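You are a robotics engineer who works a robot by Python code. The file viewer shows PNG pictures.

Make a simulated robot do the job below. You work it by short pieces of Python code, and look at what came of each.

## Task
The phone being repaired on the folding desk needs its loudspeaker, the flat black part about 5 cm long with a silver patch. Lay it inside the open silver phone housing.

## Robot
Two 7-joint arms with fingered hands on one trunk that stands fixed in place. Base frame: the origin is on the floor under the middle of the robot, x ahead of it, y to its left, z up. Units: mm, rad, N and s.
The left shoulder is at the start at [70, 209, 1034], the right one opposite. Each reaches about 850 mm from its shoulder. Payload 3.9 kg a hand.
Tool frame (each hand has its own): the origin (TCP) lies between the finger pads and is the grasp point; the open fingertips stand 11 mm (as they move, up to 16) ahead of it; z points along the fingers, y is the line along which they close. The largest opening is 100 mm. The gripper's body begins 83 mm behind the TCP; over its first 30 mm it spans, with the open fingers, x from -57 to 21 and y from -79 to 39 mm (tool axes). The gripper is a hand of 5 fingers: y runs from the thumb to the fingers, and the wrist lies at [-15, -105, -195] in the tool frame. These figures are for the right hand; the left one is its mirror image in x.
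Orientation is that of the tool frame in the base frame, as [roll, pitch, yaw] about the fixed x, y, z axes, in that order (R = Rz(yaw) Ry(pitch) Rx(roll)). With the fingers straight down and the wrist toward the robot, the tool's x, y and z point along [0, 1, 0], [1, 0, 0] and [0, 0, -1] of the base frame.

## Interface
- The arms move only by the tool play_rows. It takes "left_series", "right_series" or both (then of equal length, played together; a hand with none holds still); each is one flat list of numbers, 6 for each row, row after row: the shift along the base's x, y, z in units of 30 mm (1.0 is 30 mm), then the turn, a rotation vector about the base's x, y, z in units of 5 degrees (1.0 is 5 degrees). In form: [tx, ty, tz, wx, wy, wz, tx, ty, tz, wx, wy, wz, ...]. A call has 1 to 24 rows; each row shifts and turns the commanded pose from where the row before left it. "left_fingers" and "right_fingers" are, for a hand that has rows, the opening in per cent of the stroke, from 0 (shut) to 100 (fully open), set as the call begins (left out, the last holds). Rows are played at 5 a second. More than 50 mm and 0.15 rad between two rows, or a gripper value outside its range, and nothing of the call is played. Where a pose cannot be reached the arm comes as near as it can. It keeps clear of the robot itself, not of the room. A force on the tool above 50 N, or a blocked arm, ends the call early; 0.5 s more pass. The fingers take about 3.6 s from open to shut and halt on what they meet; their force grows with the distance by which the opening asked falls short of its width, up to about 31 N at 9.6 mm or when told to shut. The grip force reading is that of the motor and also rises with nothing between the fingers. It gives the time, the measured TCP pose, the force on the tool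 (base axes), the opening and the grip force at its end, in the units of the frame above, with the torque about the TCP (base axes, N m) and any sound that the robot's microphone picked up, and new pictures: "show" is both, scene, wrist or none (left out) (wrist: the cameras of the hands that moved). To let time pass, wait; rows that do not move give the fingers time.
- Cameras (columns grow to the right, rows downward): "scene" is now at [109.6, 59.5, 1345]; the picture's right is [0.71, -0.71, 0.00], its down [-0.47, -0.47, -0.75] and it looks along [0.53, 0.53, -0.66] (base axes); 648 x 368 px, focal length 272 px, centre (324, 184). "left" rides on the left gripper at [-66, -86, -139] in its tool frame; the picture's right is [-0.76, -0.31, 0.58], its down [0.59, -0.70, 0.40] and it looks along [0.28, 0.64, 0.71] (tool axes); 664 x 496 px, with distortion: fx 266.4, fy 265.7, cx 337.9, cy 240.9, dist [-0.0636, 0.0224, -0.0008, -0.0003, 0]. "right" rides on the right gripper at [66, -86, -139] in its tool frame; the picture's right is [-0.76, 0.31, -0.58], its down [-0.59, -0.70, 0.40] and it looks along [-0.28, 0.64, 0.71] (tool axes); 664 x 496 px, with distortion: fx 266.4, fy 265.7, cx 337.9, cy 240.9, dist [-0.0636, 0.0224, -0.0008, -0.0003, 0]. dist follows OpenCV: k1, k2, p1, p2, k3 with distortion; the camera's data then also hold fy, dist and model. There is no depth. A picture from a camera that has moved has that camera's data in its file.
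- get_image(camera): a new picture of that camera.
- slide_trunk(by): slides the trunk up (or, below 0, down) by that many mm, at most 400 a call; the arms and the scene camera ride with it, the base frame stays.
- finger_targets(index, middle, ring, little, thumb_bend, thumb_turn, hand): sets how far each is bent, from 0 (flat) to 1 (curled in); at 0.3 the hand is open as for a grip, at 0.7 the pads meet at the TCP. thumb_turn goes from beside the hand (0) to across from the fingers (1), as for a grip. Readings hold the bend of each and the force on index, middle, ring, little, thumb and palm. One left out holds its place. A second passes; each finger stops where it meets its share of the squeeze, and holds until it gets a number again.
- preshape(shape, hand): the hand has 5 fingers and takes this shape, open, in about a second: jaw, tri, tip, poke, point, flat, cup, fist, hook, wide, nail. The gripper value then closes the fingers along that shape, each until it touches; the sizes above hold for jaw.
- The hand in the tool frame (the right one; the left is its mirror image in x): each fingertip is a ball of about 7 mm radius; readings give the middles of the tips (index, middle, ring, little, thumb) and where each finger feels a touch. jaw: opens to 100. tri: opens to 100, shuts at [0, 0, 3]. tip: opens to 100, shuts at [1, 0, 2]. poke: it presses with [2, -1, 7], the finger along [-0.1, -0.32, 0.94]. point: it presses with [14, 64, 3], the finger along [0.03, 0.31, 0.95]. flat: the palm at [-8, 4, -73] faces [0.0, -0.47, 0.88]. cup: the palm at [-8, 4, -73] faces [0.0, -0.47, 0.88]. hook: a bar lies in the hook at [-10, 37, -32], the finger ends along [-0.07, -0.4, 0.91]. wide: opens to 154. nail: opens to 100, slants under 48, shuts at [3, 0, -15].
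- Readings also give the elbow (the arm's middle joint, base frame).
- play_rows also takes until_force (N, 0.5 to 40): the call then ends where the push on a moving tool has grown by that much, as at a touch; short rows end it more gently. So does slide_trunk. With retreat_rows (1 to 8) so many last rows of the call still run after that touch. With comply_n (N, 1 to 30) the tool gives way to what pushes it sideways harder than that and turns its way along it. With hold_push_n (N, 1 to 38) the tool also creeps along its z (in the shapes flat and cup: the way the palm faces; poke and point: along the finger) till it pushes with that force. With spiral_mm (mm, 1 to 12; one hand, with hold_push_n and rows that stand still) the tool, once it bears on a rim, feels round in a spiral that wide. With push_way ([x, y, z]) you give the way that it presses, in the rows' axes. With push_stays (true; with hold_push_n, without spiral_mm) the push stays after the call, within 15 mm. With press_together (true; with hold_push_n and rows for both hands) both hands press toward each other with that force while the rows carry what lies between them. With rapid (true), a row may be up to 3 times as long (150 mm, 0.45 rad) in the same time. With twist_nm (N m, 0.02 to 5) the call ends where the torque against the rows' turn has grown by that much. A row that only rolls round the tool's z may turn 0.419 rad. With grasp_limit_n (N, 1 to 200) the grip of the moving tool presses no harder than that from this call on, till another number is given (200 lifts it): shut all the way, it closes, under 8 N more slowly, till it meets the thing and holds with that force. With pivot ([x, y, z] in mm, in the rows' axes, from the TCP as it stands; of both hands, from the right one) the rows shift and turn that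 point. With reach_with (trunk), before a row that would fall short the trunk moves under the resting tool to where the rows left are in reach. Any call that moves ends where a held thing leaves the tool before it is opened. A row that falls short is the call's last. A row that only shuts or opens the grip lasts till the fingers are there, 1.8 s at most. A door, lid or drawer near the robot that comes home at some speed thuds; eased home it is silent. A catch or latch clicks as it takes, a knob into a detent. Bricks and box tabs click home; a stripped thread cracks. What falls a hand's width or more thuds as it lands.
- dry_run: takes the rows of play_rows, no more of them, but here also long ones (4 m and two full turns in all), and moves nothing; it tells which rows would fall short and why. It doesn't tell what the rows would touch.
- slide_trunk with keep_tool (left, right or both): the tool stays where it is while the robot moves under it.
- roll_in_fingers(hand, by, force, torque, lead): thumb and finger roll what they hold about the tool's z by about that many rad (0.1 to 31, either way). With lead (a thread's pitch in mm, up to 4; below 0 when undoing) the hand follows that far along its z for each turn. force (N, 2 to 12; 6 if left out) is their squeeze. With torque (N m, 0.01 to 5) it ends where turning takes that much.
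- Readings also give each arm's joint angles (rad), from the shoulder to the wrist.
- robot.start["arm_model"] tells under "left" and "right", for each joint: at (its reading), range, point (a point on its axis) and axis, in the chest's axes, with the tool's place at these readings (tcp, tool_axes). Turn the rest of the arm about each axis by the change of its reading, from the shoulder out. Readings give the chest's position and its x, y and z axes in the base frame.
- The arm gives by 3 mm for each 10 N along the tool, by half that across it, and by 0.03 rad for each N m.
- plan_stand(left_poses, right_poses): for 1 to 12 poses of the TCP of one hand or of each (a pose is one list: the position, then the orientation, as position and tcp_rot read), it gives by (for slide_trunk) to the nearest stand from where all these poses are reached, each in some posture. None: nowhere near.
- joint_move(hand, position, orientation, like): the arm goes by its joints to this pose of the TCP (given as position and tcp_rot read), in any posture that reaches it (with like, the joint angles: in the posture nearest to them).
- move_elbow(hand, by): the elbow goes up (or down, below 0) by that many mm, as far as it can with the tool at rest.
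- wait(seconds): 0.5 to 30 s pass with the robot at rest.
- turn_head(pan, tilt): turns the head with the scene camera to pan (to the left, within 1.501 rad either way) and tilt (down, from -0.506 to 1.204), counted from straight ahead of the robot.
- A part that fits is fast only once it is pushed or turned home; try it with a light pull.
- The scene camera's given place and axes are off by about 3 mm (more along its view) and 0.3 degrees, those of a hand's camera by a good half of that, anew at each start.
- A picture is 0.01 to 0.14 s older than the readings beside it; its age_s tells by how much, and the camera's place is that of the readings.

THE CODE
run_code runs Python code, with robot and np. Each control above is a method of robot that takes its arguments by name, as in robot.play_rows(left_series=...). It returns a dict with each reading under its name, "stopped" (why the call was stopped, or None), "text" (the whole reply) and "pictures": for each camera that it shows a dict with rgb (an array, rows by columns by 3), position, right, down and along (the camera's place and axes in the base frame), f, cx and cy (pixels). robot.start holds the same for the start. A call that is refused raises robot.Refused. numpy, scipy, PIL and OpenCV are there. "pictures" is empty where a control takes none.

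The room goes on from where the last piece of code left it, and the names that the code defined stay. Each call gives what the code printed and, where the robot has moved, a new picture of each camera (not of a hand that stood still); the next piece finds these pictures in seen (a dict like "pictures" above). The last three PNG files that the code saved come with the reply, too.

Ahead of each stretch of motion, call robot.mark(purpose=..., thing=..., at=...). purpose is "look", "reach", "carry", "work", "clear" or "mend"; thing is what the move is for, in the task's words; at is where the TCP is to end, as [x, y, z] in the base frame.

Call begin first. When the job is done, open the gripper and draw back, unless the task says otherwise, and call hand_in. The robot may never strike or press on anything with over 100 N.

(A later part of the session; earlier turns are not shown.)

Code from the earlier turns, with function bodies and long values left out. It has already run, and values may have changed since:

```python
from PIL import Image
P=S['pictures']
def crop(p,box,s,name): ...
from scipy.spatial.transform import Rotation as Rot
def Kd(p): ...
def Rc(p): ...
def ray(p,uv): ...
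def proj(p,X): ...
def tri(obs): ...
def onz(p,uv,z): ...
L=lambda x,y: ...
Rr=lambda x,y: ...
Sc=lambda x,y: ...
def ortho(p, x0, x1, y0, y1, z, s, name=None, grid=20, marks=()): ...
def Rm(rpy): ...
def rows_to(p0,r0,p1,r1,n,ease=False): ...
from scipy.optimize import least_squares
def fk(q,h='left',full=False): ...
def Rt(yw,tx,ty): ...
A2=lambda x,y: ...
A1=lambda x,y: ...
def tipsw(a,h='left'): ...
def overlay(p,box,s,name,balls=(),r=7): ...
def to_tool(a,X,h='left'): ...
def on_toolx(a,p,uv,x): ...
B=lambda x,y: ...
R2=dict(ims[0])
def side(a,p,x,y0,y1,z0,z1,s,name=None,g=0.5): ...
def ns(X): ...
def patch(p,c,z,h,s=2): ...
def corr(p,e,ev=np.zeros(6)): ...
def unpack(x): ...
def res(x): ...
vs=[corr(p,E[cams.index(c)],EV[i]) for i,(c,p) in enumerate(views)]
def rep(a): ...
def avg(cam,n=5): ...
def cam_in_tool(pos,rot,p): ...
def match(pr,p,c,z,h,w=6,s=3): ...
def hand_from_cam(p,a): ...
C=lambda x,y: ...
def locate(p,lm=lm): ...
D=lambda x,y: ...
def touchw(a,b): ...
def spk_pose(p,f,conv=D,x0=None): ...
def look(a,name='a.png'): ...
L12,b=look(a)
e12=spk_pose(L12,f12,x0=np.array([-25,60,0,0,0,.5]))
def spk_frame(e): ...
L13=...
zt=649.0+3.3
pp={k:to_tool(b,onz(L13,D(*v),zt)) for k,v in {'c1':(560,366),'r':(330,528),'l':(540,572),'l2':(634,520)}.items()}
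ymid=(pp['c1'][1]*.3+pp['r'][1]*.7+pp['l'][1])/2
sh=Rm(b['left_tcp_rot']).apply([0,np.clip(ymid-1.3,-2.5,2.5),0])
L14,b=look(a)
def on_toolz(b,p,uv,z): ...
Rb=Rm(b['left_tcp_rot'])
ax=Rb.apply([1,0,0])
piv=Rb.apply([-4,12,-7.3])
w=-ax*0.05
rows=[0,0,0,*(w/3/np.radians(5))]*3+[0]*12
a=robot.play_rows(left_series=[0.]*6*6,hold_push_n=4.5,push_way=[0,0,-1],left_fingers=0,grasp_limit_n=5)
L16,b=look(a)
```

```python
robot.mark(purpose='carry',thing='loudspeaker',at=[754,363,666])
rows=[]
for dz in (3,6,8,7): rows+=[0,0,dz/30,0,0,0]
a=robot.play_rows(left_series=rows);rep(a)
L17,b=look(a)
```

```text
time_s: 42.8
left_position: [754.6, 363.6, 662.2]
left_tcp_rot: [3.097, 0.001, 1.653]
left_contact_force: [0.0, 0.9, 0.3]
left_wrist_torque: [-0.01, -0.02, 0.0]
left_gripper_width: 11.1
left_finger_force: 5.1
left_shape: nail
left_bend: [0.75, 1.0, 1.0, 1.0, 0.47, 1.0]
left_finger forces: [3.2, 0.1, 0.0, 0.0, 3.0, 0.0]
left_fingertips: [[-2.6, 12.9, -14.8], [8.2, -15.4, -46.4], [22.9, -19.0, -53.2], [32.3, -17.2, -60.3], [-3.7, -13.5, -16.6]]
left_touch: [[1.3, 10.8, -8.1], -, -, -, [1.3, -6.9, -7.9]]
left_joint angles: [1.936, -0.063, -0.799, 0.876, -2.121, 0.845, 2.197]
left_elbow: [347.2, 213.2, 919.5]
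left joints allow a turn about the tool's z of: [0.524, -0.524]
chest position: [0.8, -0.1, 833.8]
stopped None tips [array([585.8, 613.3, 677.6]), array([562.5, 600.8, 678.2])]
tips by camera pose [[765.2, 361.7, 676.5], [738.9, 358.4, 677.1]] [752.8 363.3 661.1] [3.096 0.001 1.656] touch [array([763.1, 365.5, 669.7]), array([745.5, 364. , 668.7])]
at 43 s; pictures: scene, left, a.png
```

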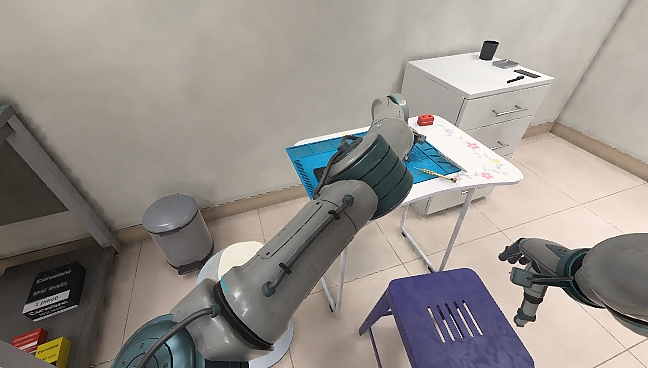

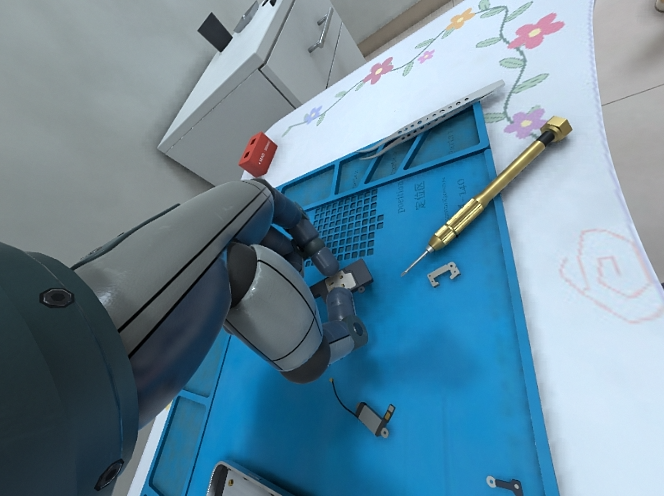

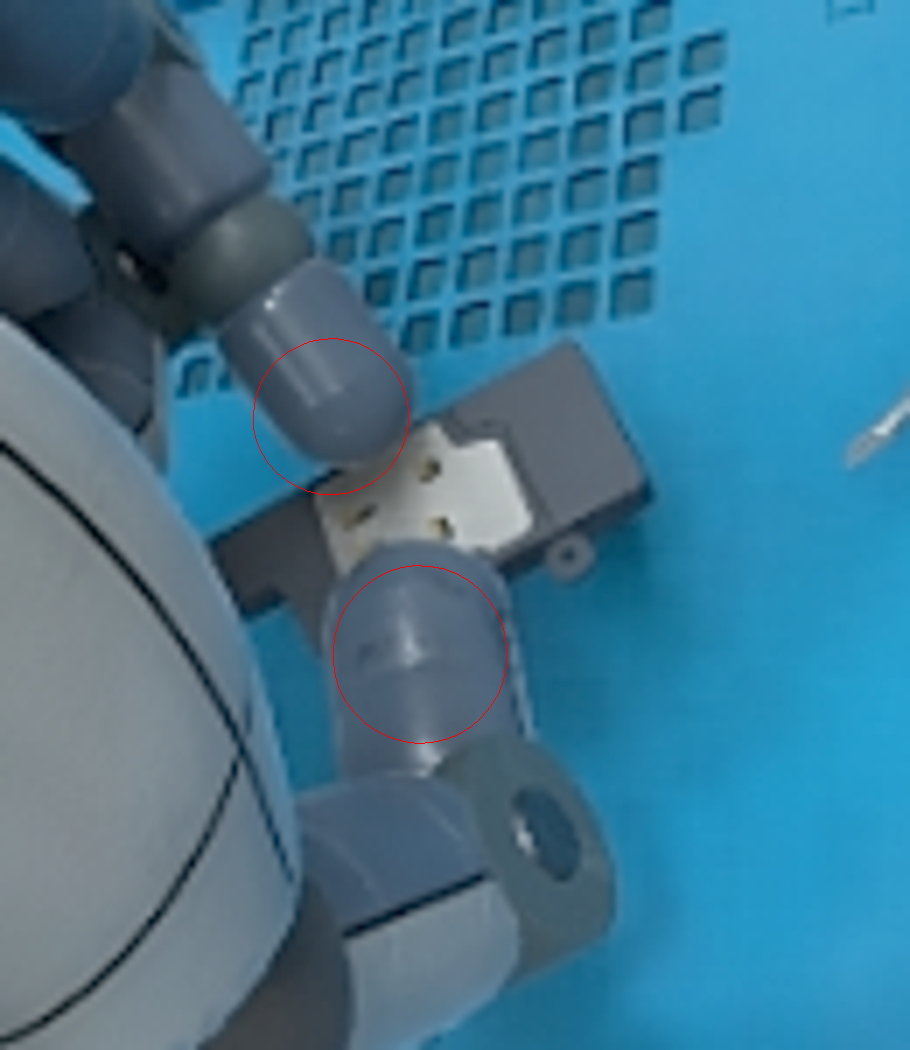

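```python
f17={'c1':(571,338),'tb':(275,583),'p1':(313,492),'p3':(535,530),'p4':(436,422),'d1':(428,468),'d2':(441,527),'s1':(358,515)}
f16={'c1':(551,324),'tb':(280,586),'p1':(314,486),'p3':(512,529),'p4':(423,417),'d1':(417,465),'d2':(425,527),'s1':(353,515)}
e16=spk_pose(L16,f16,x0=e12);e17=spk_pose(L17,f17,x0=e12+[0,0,18,0,0,0])
for e,Lx in((e16,L16),(e17,L17)):
    bb=hand_from_cam(Lx,a);print({k:np.round(to_tool(bb,w),1).tolist() for k,w in spk_frame(e).items() if k in('c1','sh','tb','p3','p1')},'normal',np.round(Rm(bb['left_tcp_rot']).inv().apply(Rot.from_rotvec(e[3:]).apply([0,0,1])),3))
t1=[np.array(ortho(vs[i],540,720,340,550,656,3,grid=20)) for i in (0,3,5)]
Image.fromarray(np.hstack(t1)).save('a.png')
crop(P['left'],(400,150,520,220),10,'b.png')
crop(L12,(200,420,330,496),8,'c.png')
```

```text
shift n,s,z [-46.4  48.4  -2.2] rot about n,s,z deg [ 1.1 -3.3 28.5] rms 0.17
{'c1': [593.0, 595.5, 650.6], 'sh': [565.0, 617.3, 649.9], 'tb': [572.3, 624.0, 650.5], 'p1': [581.5, 620.9, 650.9], 'p2': [568.8, 615.8, 650.0], 'p3': [574.5, 598.8, 649.8], 'p4': [586.4, 608.4, 650.7], 'd1': [581.9, 609.2, 650.5], 'd2': [575.7, 607.8, 650.1], 's1': [578.1, 616.2, 650.5], 's2': [574.5, 614.7, 650.3]}
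shift n,s,z [-46.5  46.9  15.4] rot about n,s,z deg [13.3 -0.5 32.6] rms 0.19
{'c1': [594.0, 595.6, 663.7], 'sh': [564.6, 614.6, 669.7], 'tb': [571.4, 621.7, 670.9], 'p1': [580.8, 619.4, 669.8], 'p2': [568.5, 613.5, 669.2], 'p3': [575.2, 597.4, 665.1], 'p4': [586.5, 607.6, 666.8], 'd1': [582.0, 608.1, 667.2], 'd2': [575.9, 606.3, 667.1], 's1': [577.7, 614.6, 668.9], 's2': [574.3, 612.8, 668.7]}
{'c1': [-22.6, 12.3, -7.5], 'sh': [9.3, -3.4, -7.5], 'tb': [12.1, 6.1, -7.6], 'p1': [5.3, 13.0, -7.7], 'p3': [-11.5, -3.0, -7.4]} normal [-0.007 -0.012 -1.   ]
{'c1': [-21.9, 13.7, -1.9], 'sh': [8.0, -4.1, -8.8], 'tb': [11.4, 5.2, -9.6], 'p1': [5.2, 12.5, -8.1], 'p3': [-12.2, -2.3, -4.1]} normal [-0.224 -0.001 -0.975]
at 43 s; pictures: a.png, b.png, c.png
```

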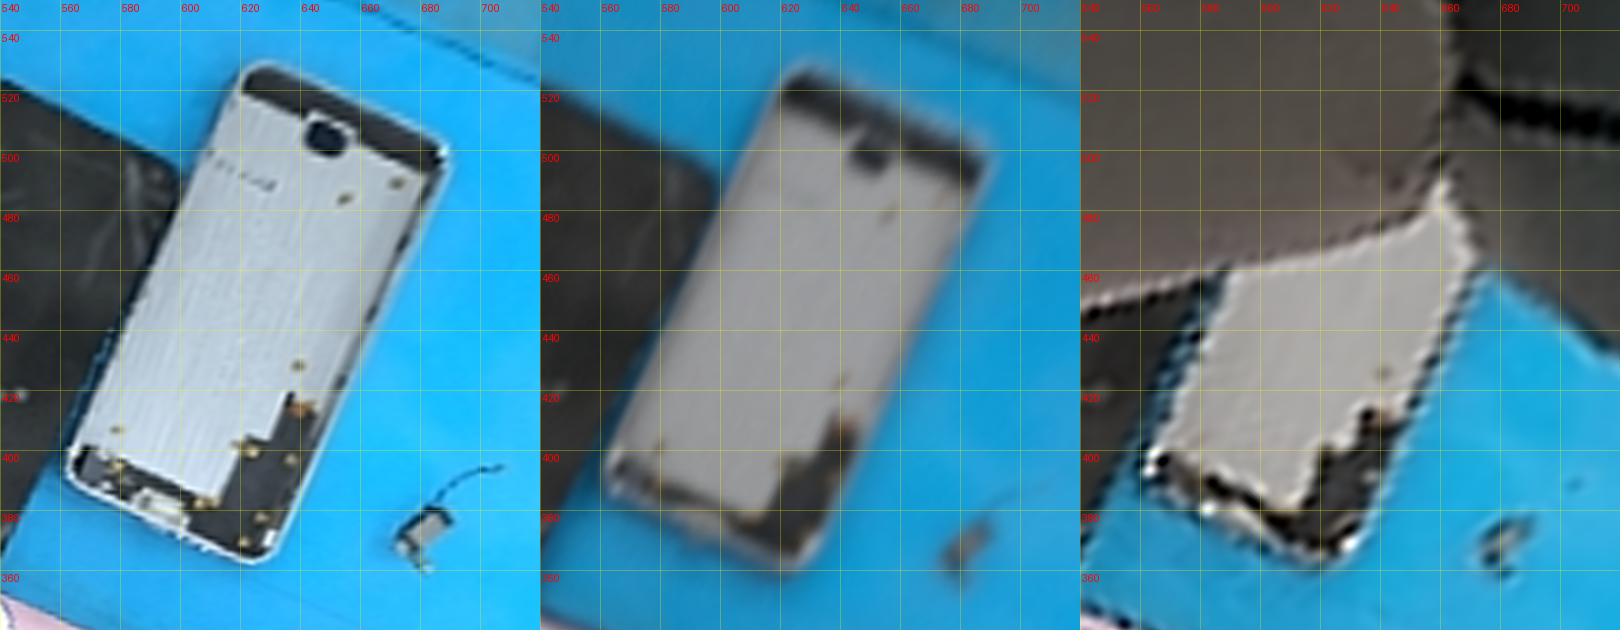

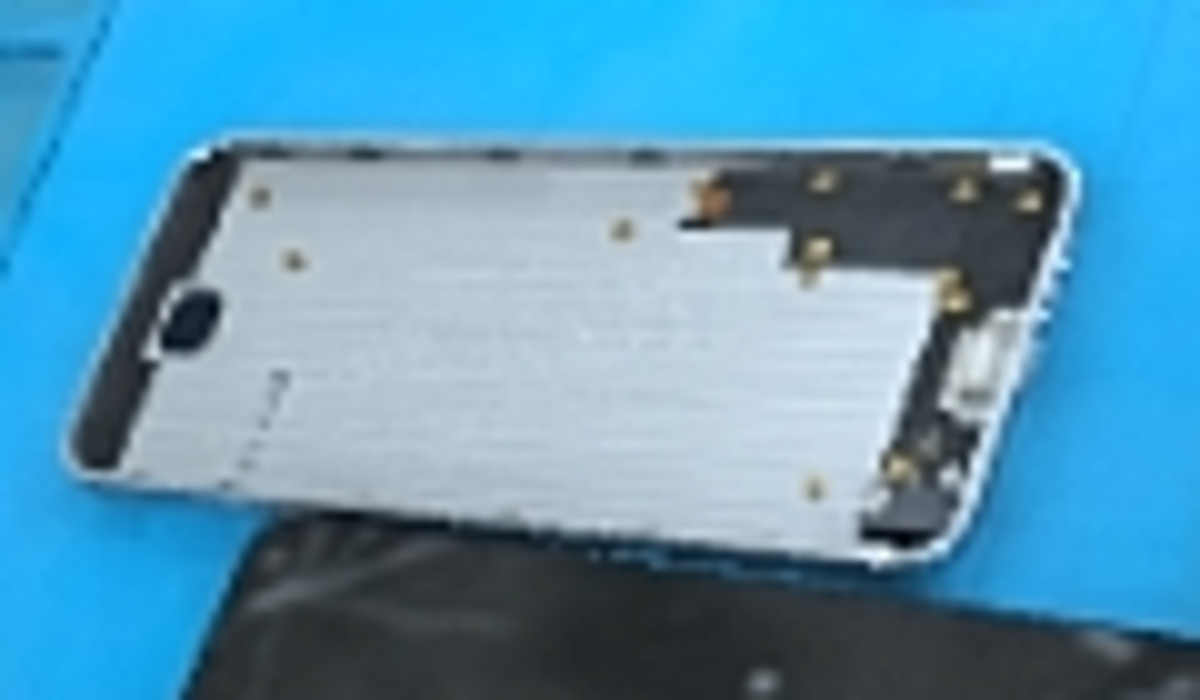

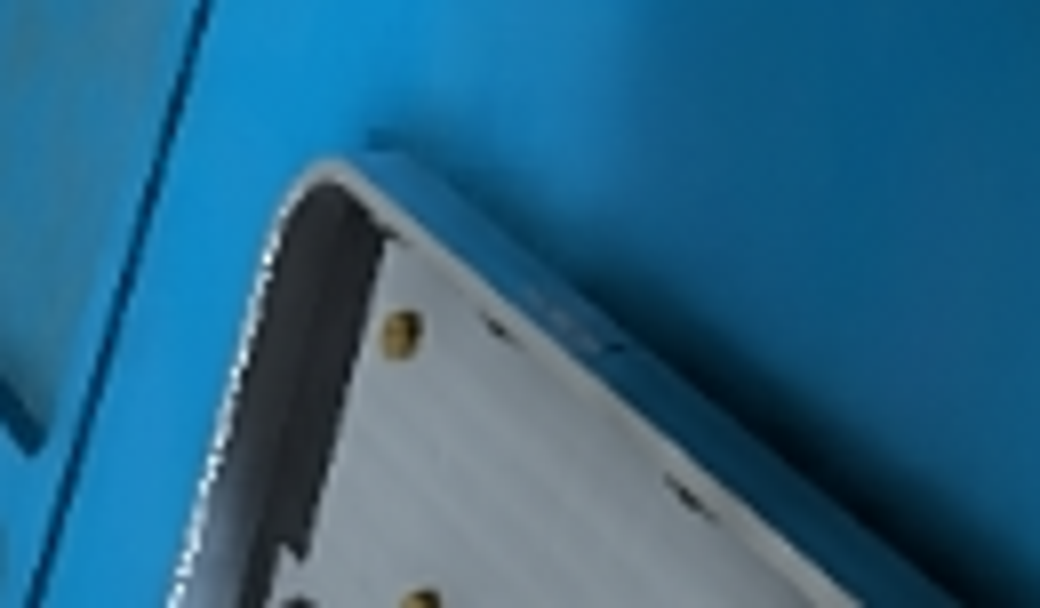

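```python
Hc=np.array([625.3,445.5,0]);uh=np.array([0.41,0.912,0]);vh=np.array([0.912,-0.41,0])
pc=np.array([4.0,2.0,-7.2])  # middle of the part's length, underside
def carry_rows(yw,N=18):
    Rp=Rt(yw,0.03,0.0);p1=Hc+uh*14+[0,0,651+16]-Rp.apply(pc);p0=b['left_position'];R0=Rm(b['left_tcp_rot'])
    tt=np.linspace(0,1,N+1);ss=0.25*tt+0.75*(3*tt**2-2*tt**3)
    path=np.array([p0+(p1-p0)*s+[0,0,12*np.sin(np.pi*t)**0.8] for s,t in zip(ss,tt)]);w=(Rp*R0.inv()).as_rotvec()
    rows=[]
    for i in range(N): rows+=[*((path[i+1]-path[i])/30),*(w*(ss[i+1]-ss[i])/np.radians(5))]
    return [float(x) for x in rows],p1,path
for yw in (2.35,2.5,2.68):
    r,p1,path=carry_rows(yw);print(yw,np.round(p1,1),robot.dry_run(left_series=r+[0,0,-0.6,0,0,0])['text'])
print(np.round(path))
# joint angles along the way, by the arm model with least joint motion
def ik(q,p,R):
    f=lambda x:np.r_[fk(x)[0]+[0.7,1,835]-p,300*Rot.from_matrix(fk(x)[1]@R.as_matrix().T).as_rotvec(),0.5*(x-q)]
    return least_squares(f,q).x
for yw in (2.35,2.5,2.68):
    r,p1,path=carry_rows(yw);q=np.array(a['left_joint angles']);R=Rm(b['left_tcp_rot'])
    for i in range(18):
        R=Rot.from_rotvec(np.array(r[6*i+3:6*i+6])*np.radians(5))*R;q=ik(q,path[i+1],R)
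    print(yw,np.round(q,2),np.round(fk(q,full=True)[2][3]+[0,0,835]))
```

```text
2.35 [632.6 454.2 659.7] every row is in reach
left fingertips at the last pose, as now bent (base frame): [[645.0, 461.0, 659.0], [616.0, 448.0, 689.0], [603.0, 456.0, 696.0], [598.0, 464.0, 704.0], [626.0, 443.0, 659.0]]
2.5 [633.2 454.4 659.7] every row is in reach
left fingertips at the last pose, as now bent (base frame): [[645.0, 462.0, 659.0], [618.0, 446.0, 689.0], [604.0, 451.0, 696.0], [598.0, 458.0, 704.0], [629.0, 442.0, 659.0]]
2.68 [633.8 454.9 659.7] every row is in reach
left fingertips at the last pose, as now bent (base frame): [[644.0, 465.0, 659.0], [621.0, 444.0, 689.0], [606.0, 447.0, 696.0], [598.0, 452.0, 704.0], [632.0, 442.0, 659.0]]
[[753. 363. 661.]
 [750. 365. 664.]
 [746. 368. 666.]
 [741. 372. 668.]
 [735. 377. 669.]
 [728. 383. 671.]
 [720. 389. 671.]
 [711. 395. 672.]
 [702. 402. 672.]
 [693. 409. 672.]
 [684. 416. 672.]
 [675. 423. 672.]
 [667. 429. 671.]
 [659. 436. 670.]
 [652. 441. 668.]
 [645. 446. 667.]
 [640. 450. 665.]
 [636. 453. 663.]
 [634. 455. 660.]]
2.35 [ 2.02 -0.33 -1.01  1.47 -2.06  0.68  2.69] [329. 140. 944.]
2.5 [ 1.93 -0.38 -1.12  1.43 -2.16  0.76  2.95] [334. 127. 921.]
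2.68 [ 1.83 -0.41 -1.24  1.37 -2.29  0.88  3.23] [338. 119. 897.]
at 43 s; pictures: scene
```

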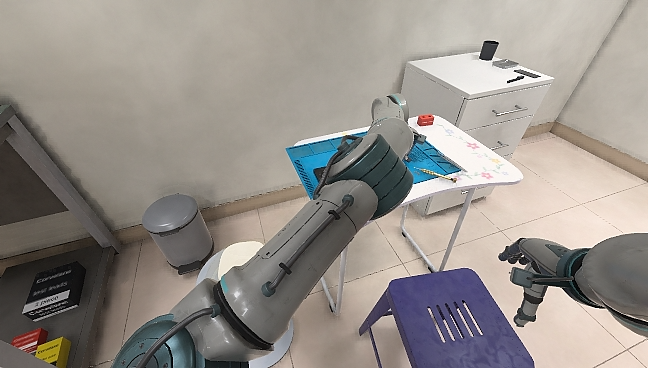

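```python
Hc0=Hc.copy();Hc=Hc0+uh*5
r,p1,path=carry_rows(2.3);Hc=Hc0
robot.mark(purpose='carry',thing='loudspeaker',at=[float(x) for x in p1-[0,0,16]])
a=robot.play_rows(left_series=r);rep(a)
L18,b=look(a)
ortho(L18,540,720,340,550,657,5,'b.png',20)
```

```text
time_s: 46.7
left_position: [635.5, 461.3, 661.4]
left_tcp_rot: [3.11, -0.002, 2.3]
left_contact_force: [-0.4, 1.4, -0.3]
left_wrist_torque: [0.01, -0.02, -0.03]
left_gripper_width: 11.1
left_finger_force: 5.2
left_shape: nail
left_bend: [0.75, 1.0, 1.0, 1.0, 0.47, 1.0]
left_finger forces: [3.2, 0.0, 0.0, 0.0, 3.1, 0.0]
left_fingertips: [[-2.6, 12.9, -14.8], [8.2, -15.4, -46.4], [22.9, -19.0, -53.2], [32.3, -17.2, -60.3], [-3.7, -13.5, -16.6]]
left_touch: [[1.0, 11.1, -7.6], -, -, -, [1.4, -7.0, -8.0]]
left_joint angles: [2.033, -0.283, -0.995, 1.438, -2.04, 0.682, 2.609]
left_elbow: [330.6, 153.1, 946.5]
left joints allow a turn about the tool's z of: [1.745, -0.175]
chest position: [0.4, 0.1, 835.0]
stopped None tips [array([435.5, 668.6, 676.6]), array([424.4, 644.6, 677.6])]
tips by camera pose [[645.2, 467.5, 676.7], [626.2, 449.1, 677.7]] [634.2 461.2 661.5] [ 3.11  -0.003  2.302] touch [array([641.6, 469.2, 669.5]), array([627.9, 457.4, 669.3])]
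at 47 s; pictures: scene, left, a.png, b.png
```

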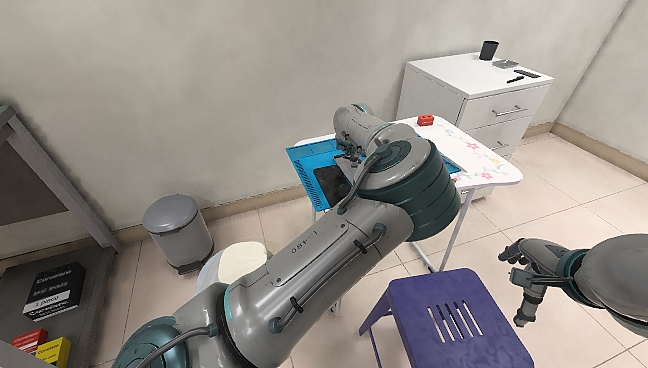

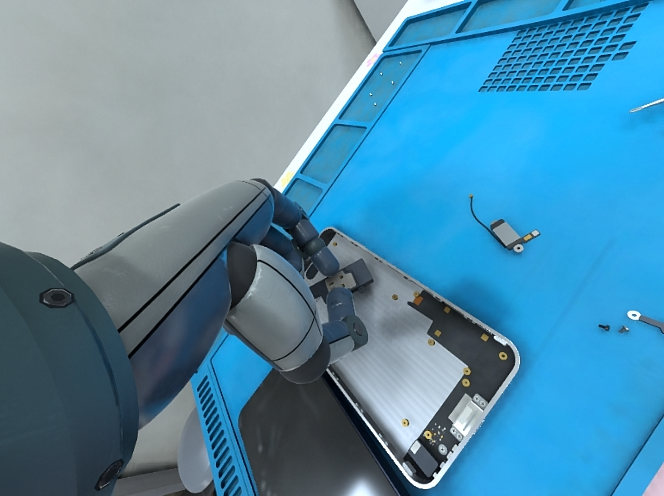

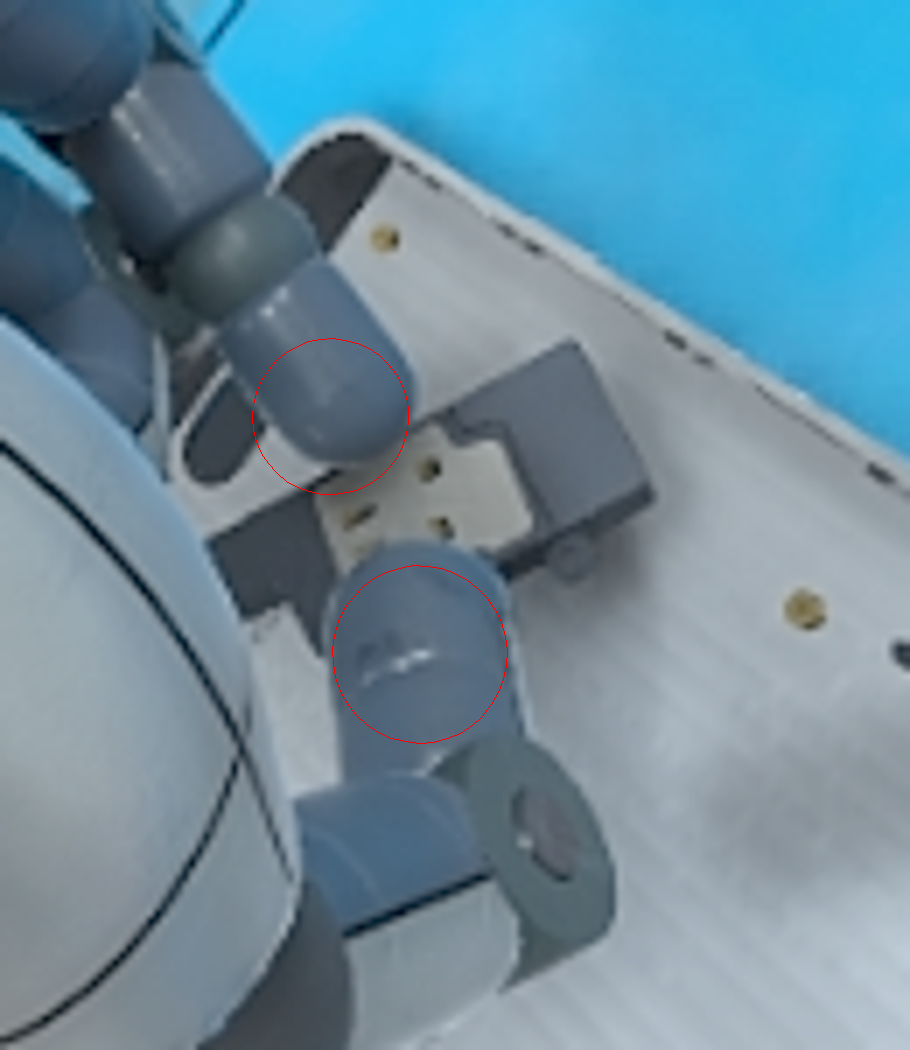

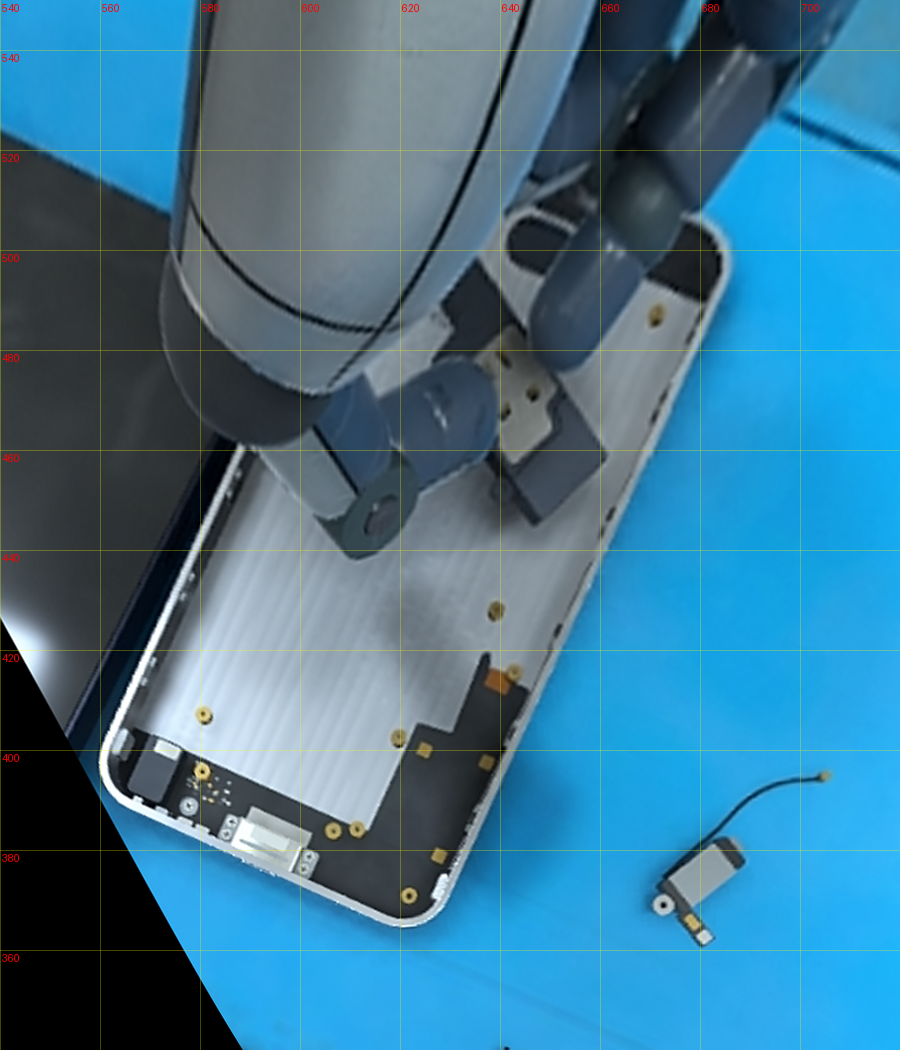

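```python
robot.mark(purpose='carry',thing='loudspeaker',at=[633,460,643])
rows=[]
for i,dz in enumerate((3,3,3,2.5,2,2,1.5,1.5,1,1,1,1)):
    d=np.array([0,0,-dz])+((-1.2*vh-2*uh)/3 if i<3 else 0);rows+=[*(d/30),0,0,0]
a=robot.play_rows(left_series=[float(x) for x in rows],until_force=2.5);rep(a)
L19,b=look(a)
```

```text
time_s: 49.1
left_position: [634.0, 457.7, 644.5]
left_tcp_rot: [3.11, 0.0, 2.3]
left_contact_force: [0.6, 0.2, 1.9]
left_wrist_torque: [-0.02, -0.01, 0.02]
left_gripper_width: 11.1
left_finger_force: 4.7
left_shape: nail
left_bend: [0.75, 1.0, 1.0, 1.0, 0.47, 1.0]
left_finger forces: [4.6, 0.1, 0.1, 0.0, 3.6, 0.1]
left_fingertips: [[-2.6, 12.9, -14.8], [8.2, -15.4, -46.4], [22.9, -19.0, -53.2], [32.3, -17.2, -60.3], [-3.7, -13.5, -16.6]]
left_touch: [[0.3, 10.9, -7.7], -, -, -, [0.8, -7.4, -8.3]]
left_joint angles: [2.021, -0.286, -0.972, 1.461, -1.993, 0.642, 2.588]
left_elbow: [332.2, 150.6, 941.4]
left joints allow a turn about the tool's z of: [1.745, -0.175]
chest position: [0.2, 0.1, 835.0]
stopped in row 10 (left hand): the force on the tool changed by as much as was asked; the commanded pose now lies on the row's line, as far along as the tool got
stopped stopped in row 10 (left hand): the force on the tool changed by as much as was asked; the commanded pose now lies on the row's line, as far along as the tool got tips [array([435.3, 664.7, 659.7]), array([424.2, 640.7, 660.7])]
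tips by camera pose [[644.2, 463.7, 661.1], [625.2, 445.3, 662.0]] [633.3 457.4 645.8] [ 3.108 -0.001  2.3  ] touch [array([641. , 464.7, 653.9]), array([627. , 452.9, 653.9])]
at 49 s; pictures: scene, left, a.png
```

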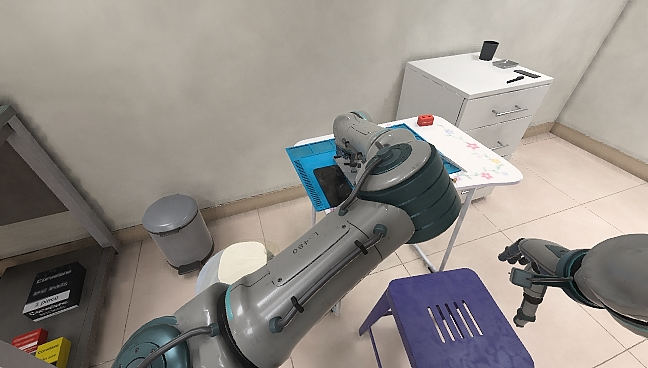

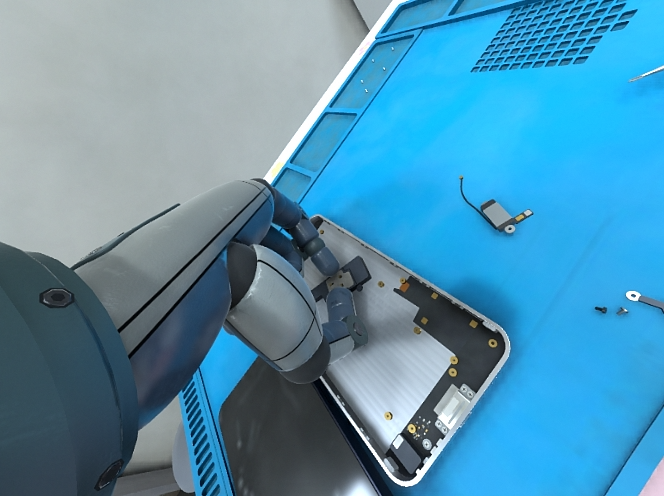

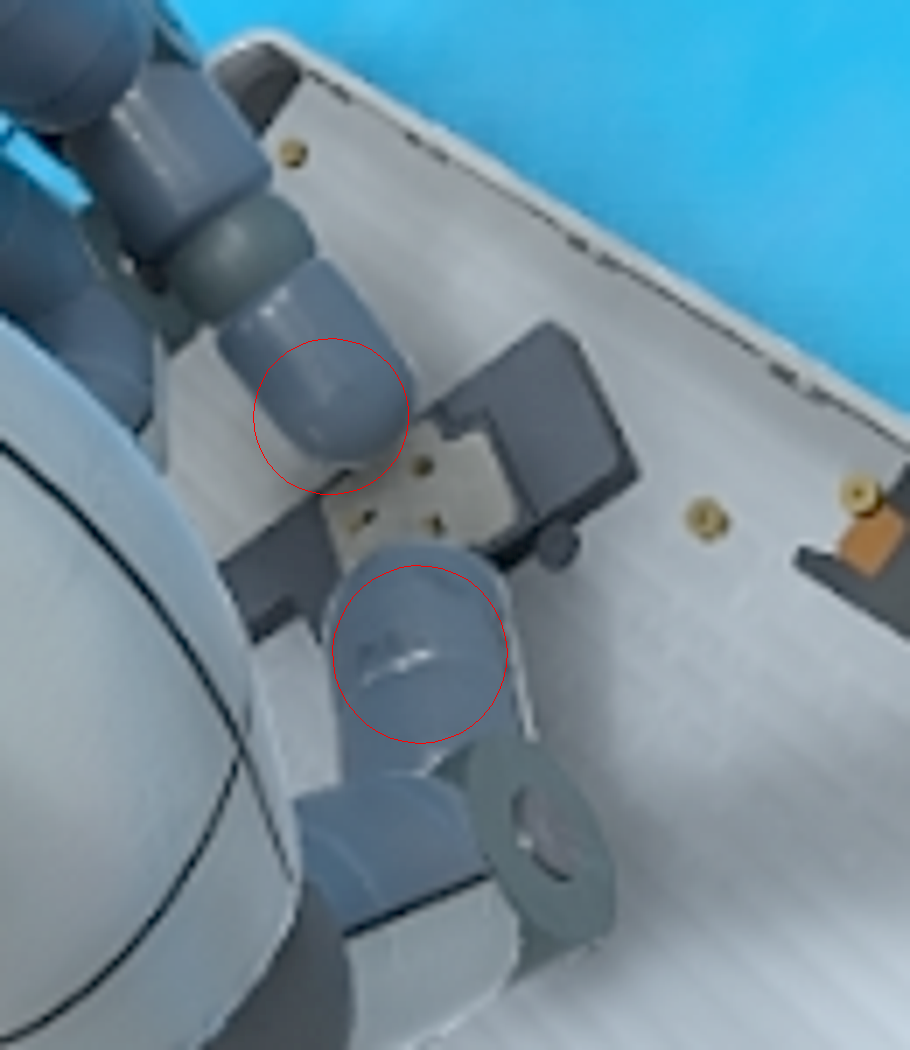

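```python
robot.mark(purpose='clear',thing='loudspeaker',at=[610,485,755])
a=robot.play_rows(left_series=[0,0,0.6/30,0,0,0]*4,left_fingers=22);rep(a)
if a['left_gripper_width']>18:
    N=10;tt=np.linspace(0,1,N+1);ss=0.3*tt+0.7*(3*tt**2-2*tt**3)
    path=np.array([[-24*s**2,27*s**2,108*s] for s in ss])
    rows=[float(x) for d in np.diff(path,axis=0) for x in [*(d/30),0,0,0]]
    a=robot.play_rows(left_series=rows,grasp_limit_n=200);rep(a)
L20=avg('left')
ortho(L20,540,720,340,550,654,5,'b.png',20)
crop(L20,(300,200,560,460),4,'a.png')
```

```text
time_s: 51.0
left_position: [634.5, 456.7, 646.8]
left_tcp_rot: [3.11, -0.002, 2.299]
left_contact_force: [0.4, -0.7, -0.3]
left_wrist_torque: [0.05, 0.06, 0.01]
left_gripper_width: 22.5
left_finger_force: 0.0
left_shape: nail
left_bend: [0.72, 0.92, 0.94, 0.96, 0.48, 1.0]
left_finger forces: [0.1, 0.0, 0.0, 0.0, 0.0, 0.0]
left_fingertips: [[-3.3, 17.6, -14.5], [9.2, -13.1, -31.8], [24.5, -16.8, -41.0], [32.4, -16.4, -49.2], [-3.8, -19.4, -14.9]]
left_joint angles: [2.021, -0.29, -0.976, 1.459, -1.998, 0.648, 2.592]
left_elbow: [332.2, 148.7, 944.6]
left joints allow a turn about the tool's z of: [1.745, -0.175]
chest position: [0.3, 0.1, 835.0]
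stopped None tips [array([439. , 667.8, 661.8]), array([422.5, 634.7, 661.1])]
time_s: 53.5
left_position: [611.2, 485.4, 755.9]
left_tcp_rot: [3.11, -0.002, 2.299]
left_contact_force: [-0.5, -0.8, -0.4]
left_wrist_torque: [-0.02, 0.01, 0.04]
left_gripper_width: 22.5
left_finger_force: 0.1
left_shape: nail
left_bend: [0.72, 0.91, 0.93, 0.96, 0.48, 1.0]
left_finger forces: [0.0, 0.1, 0.1, 0.0, 0.0, 0.1]
left_fingertips: [[-3.3, 17.6, -14.5], [9.5, -11.9, -32.1], [24.3, -17.0, -40.3], [34.3, -16.4, -48.5], [-3.8, -19.4, -14.9]]
left_joint angles: [2.178, -0.272, -1.096, 1.45, -2.194, 0.874, 2.543]
left_elbow: [308.9, 156.3, 987.7]
left joints allow a turn about the tool's z of: [1.745, -0.349]
chest position: [0.4, -0.4, 834.9]
stopped None tips [array([406.9, 686.2, 770.9]), array([390.4, 653.1, 770.2])]
at 54 s; pictures: scene, left, b.png, a.png
```

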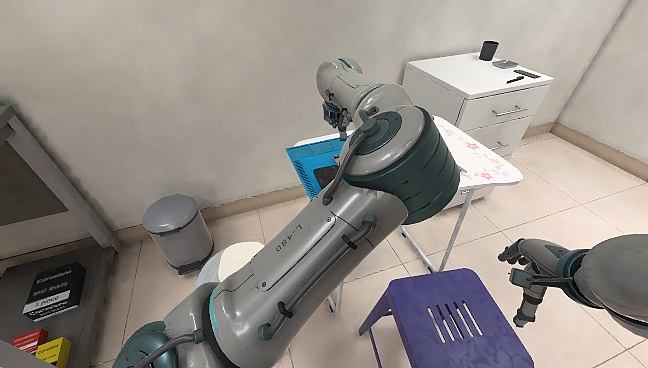

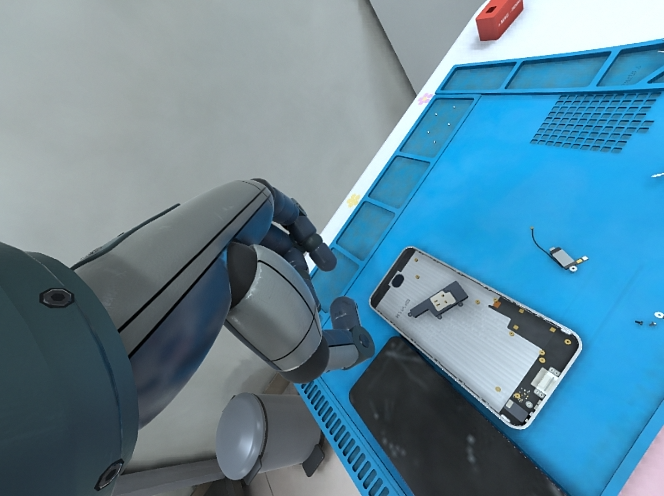

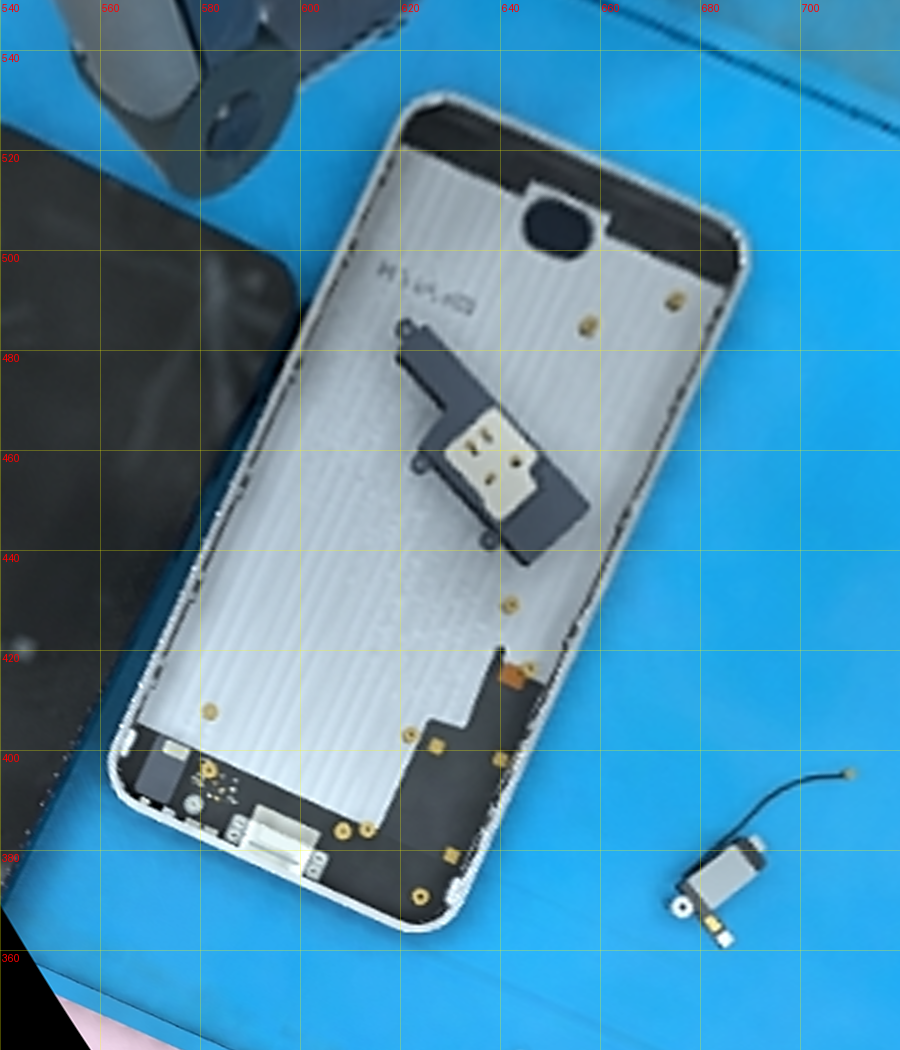

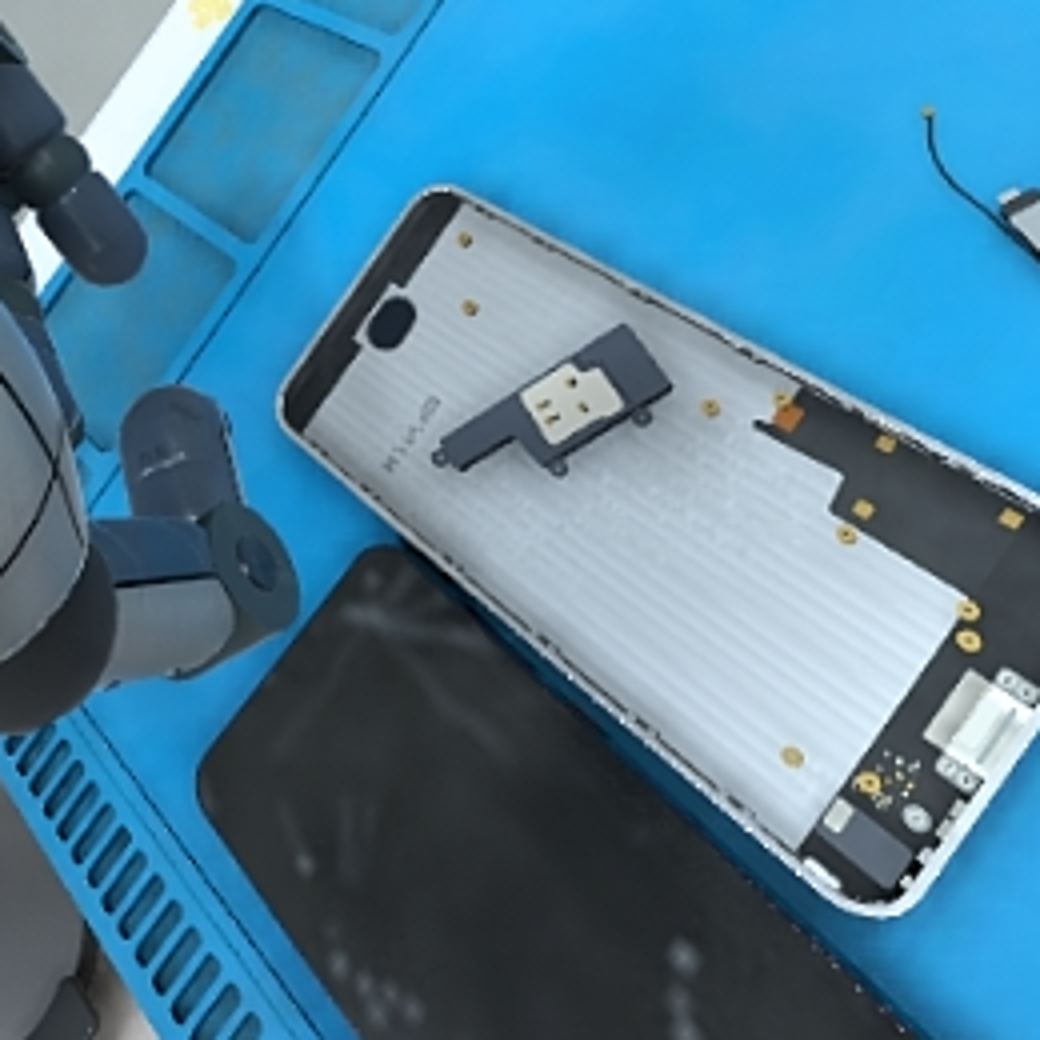

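```python
R20=avg('right')
box=(120,0,440,130)
Image.fromarray(np.vstack([np.array(Image.fromarray(x['rgb']).crop(box).resize((1120,455),Image.BICUBIC)) for x in (R2,R20)])).save('a.png')
```

```text
at 54 s; pictures: a.png
```

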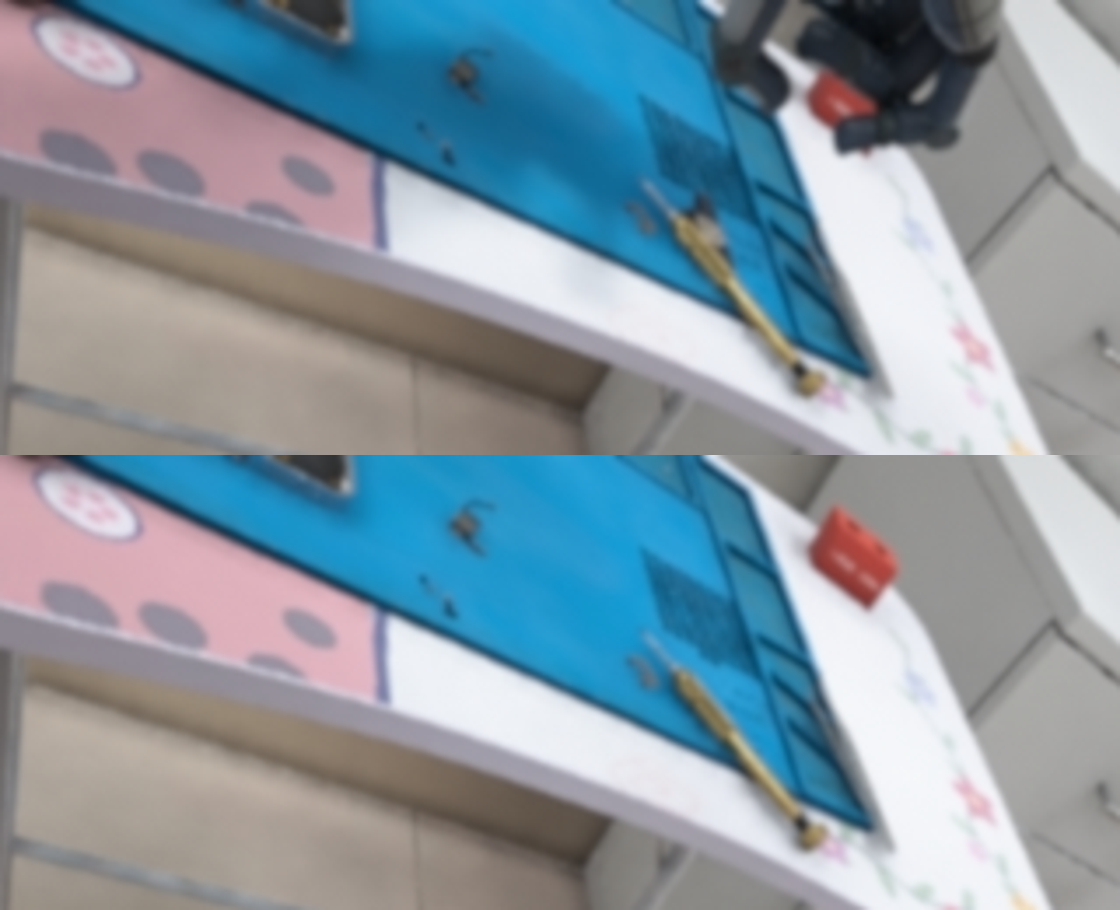

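Request:
hand_in()

```text
Handed in.
```

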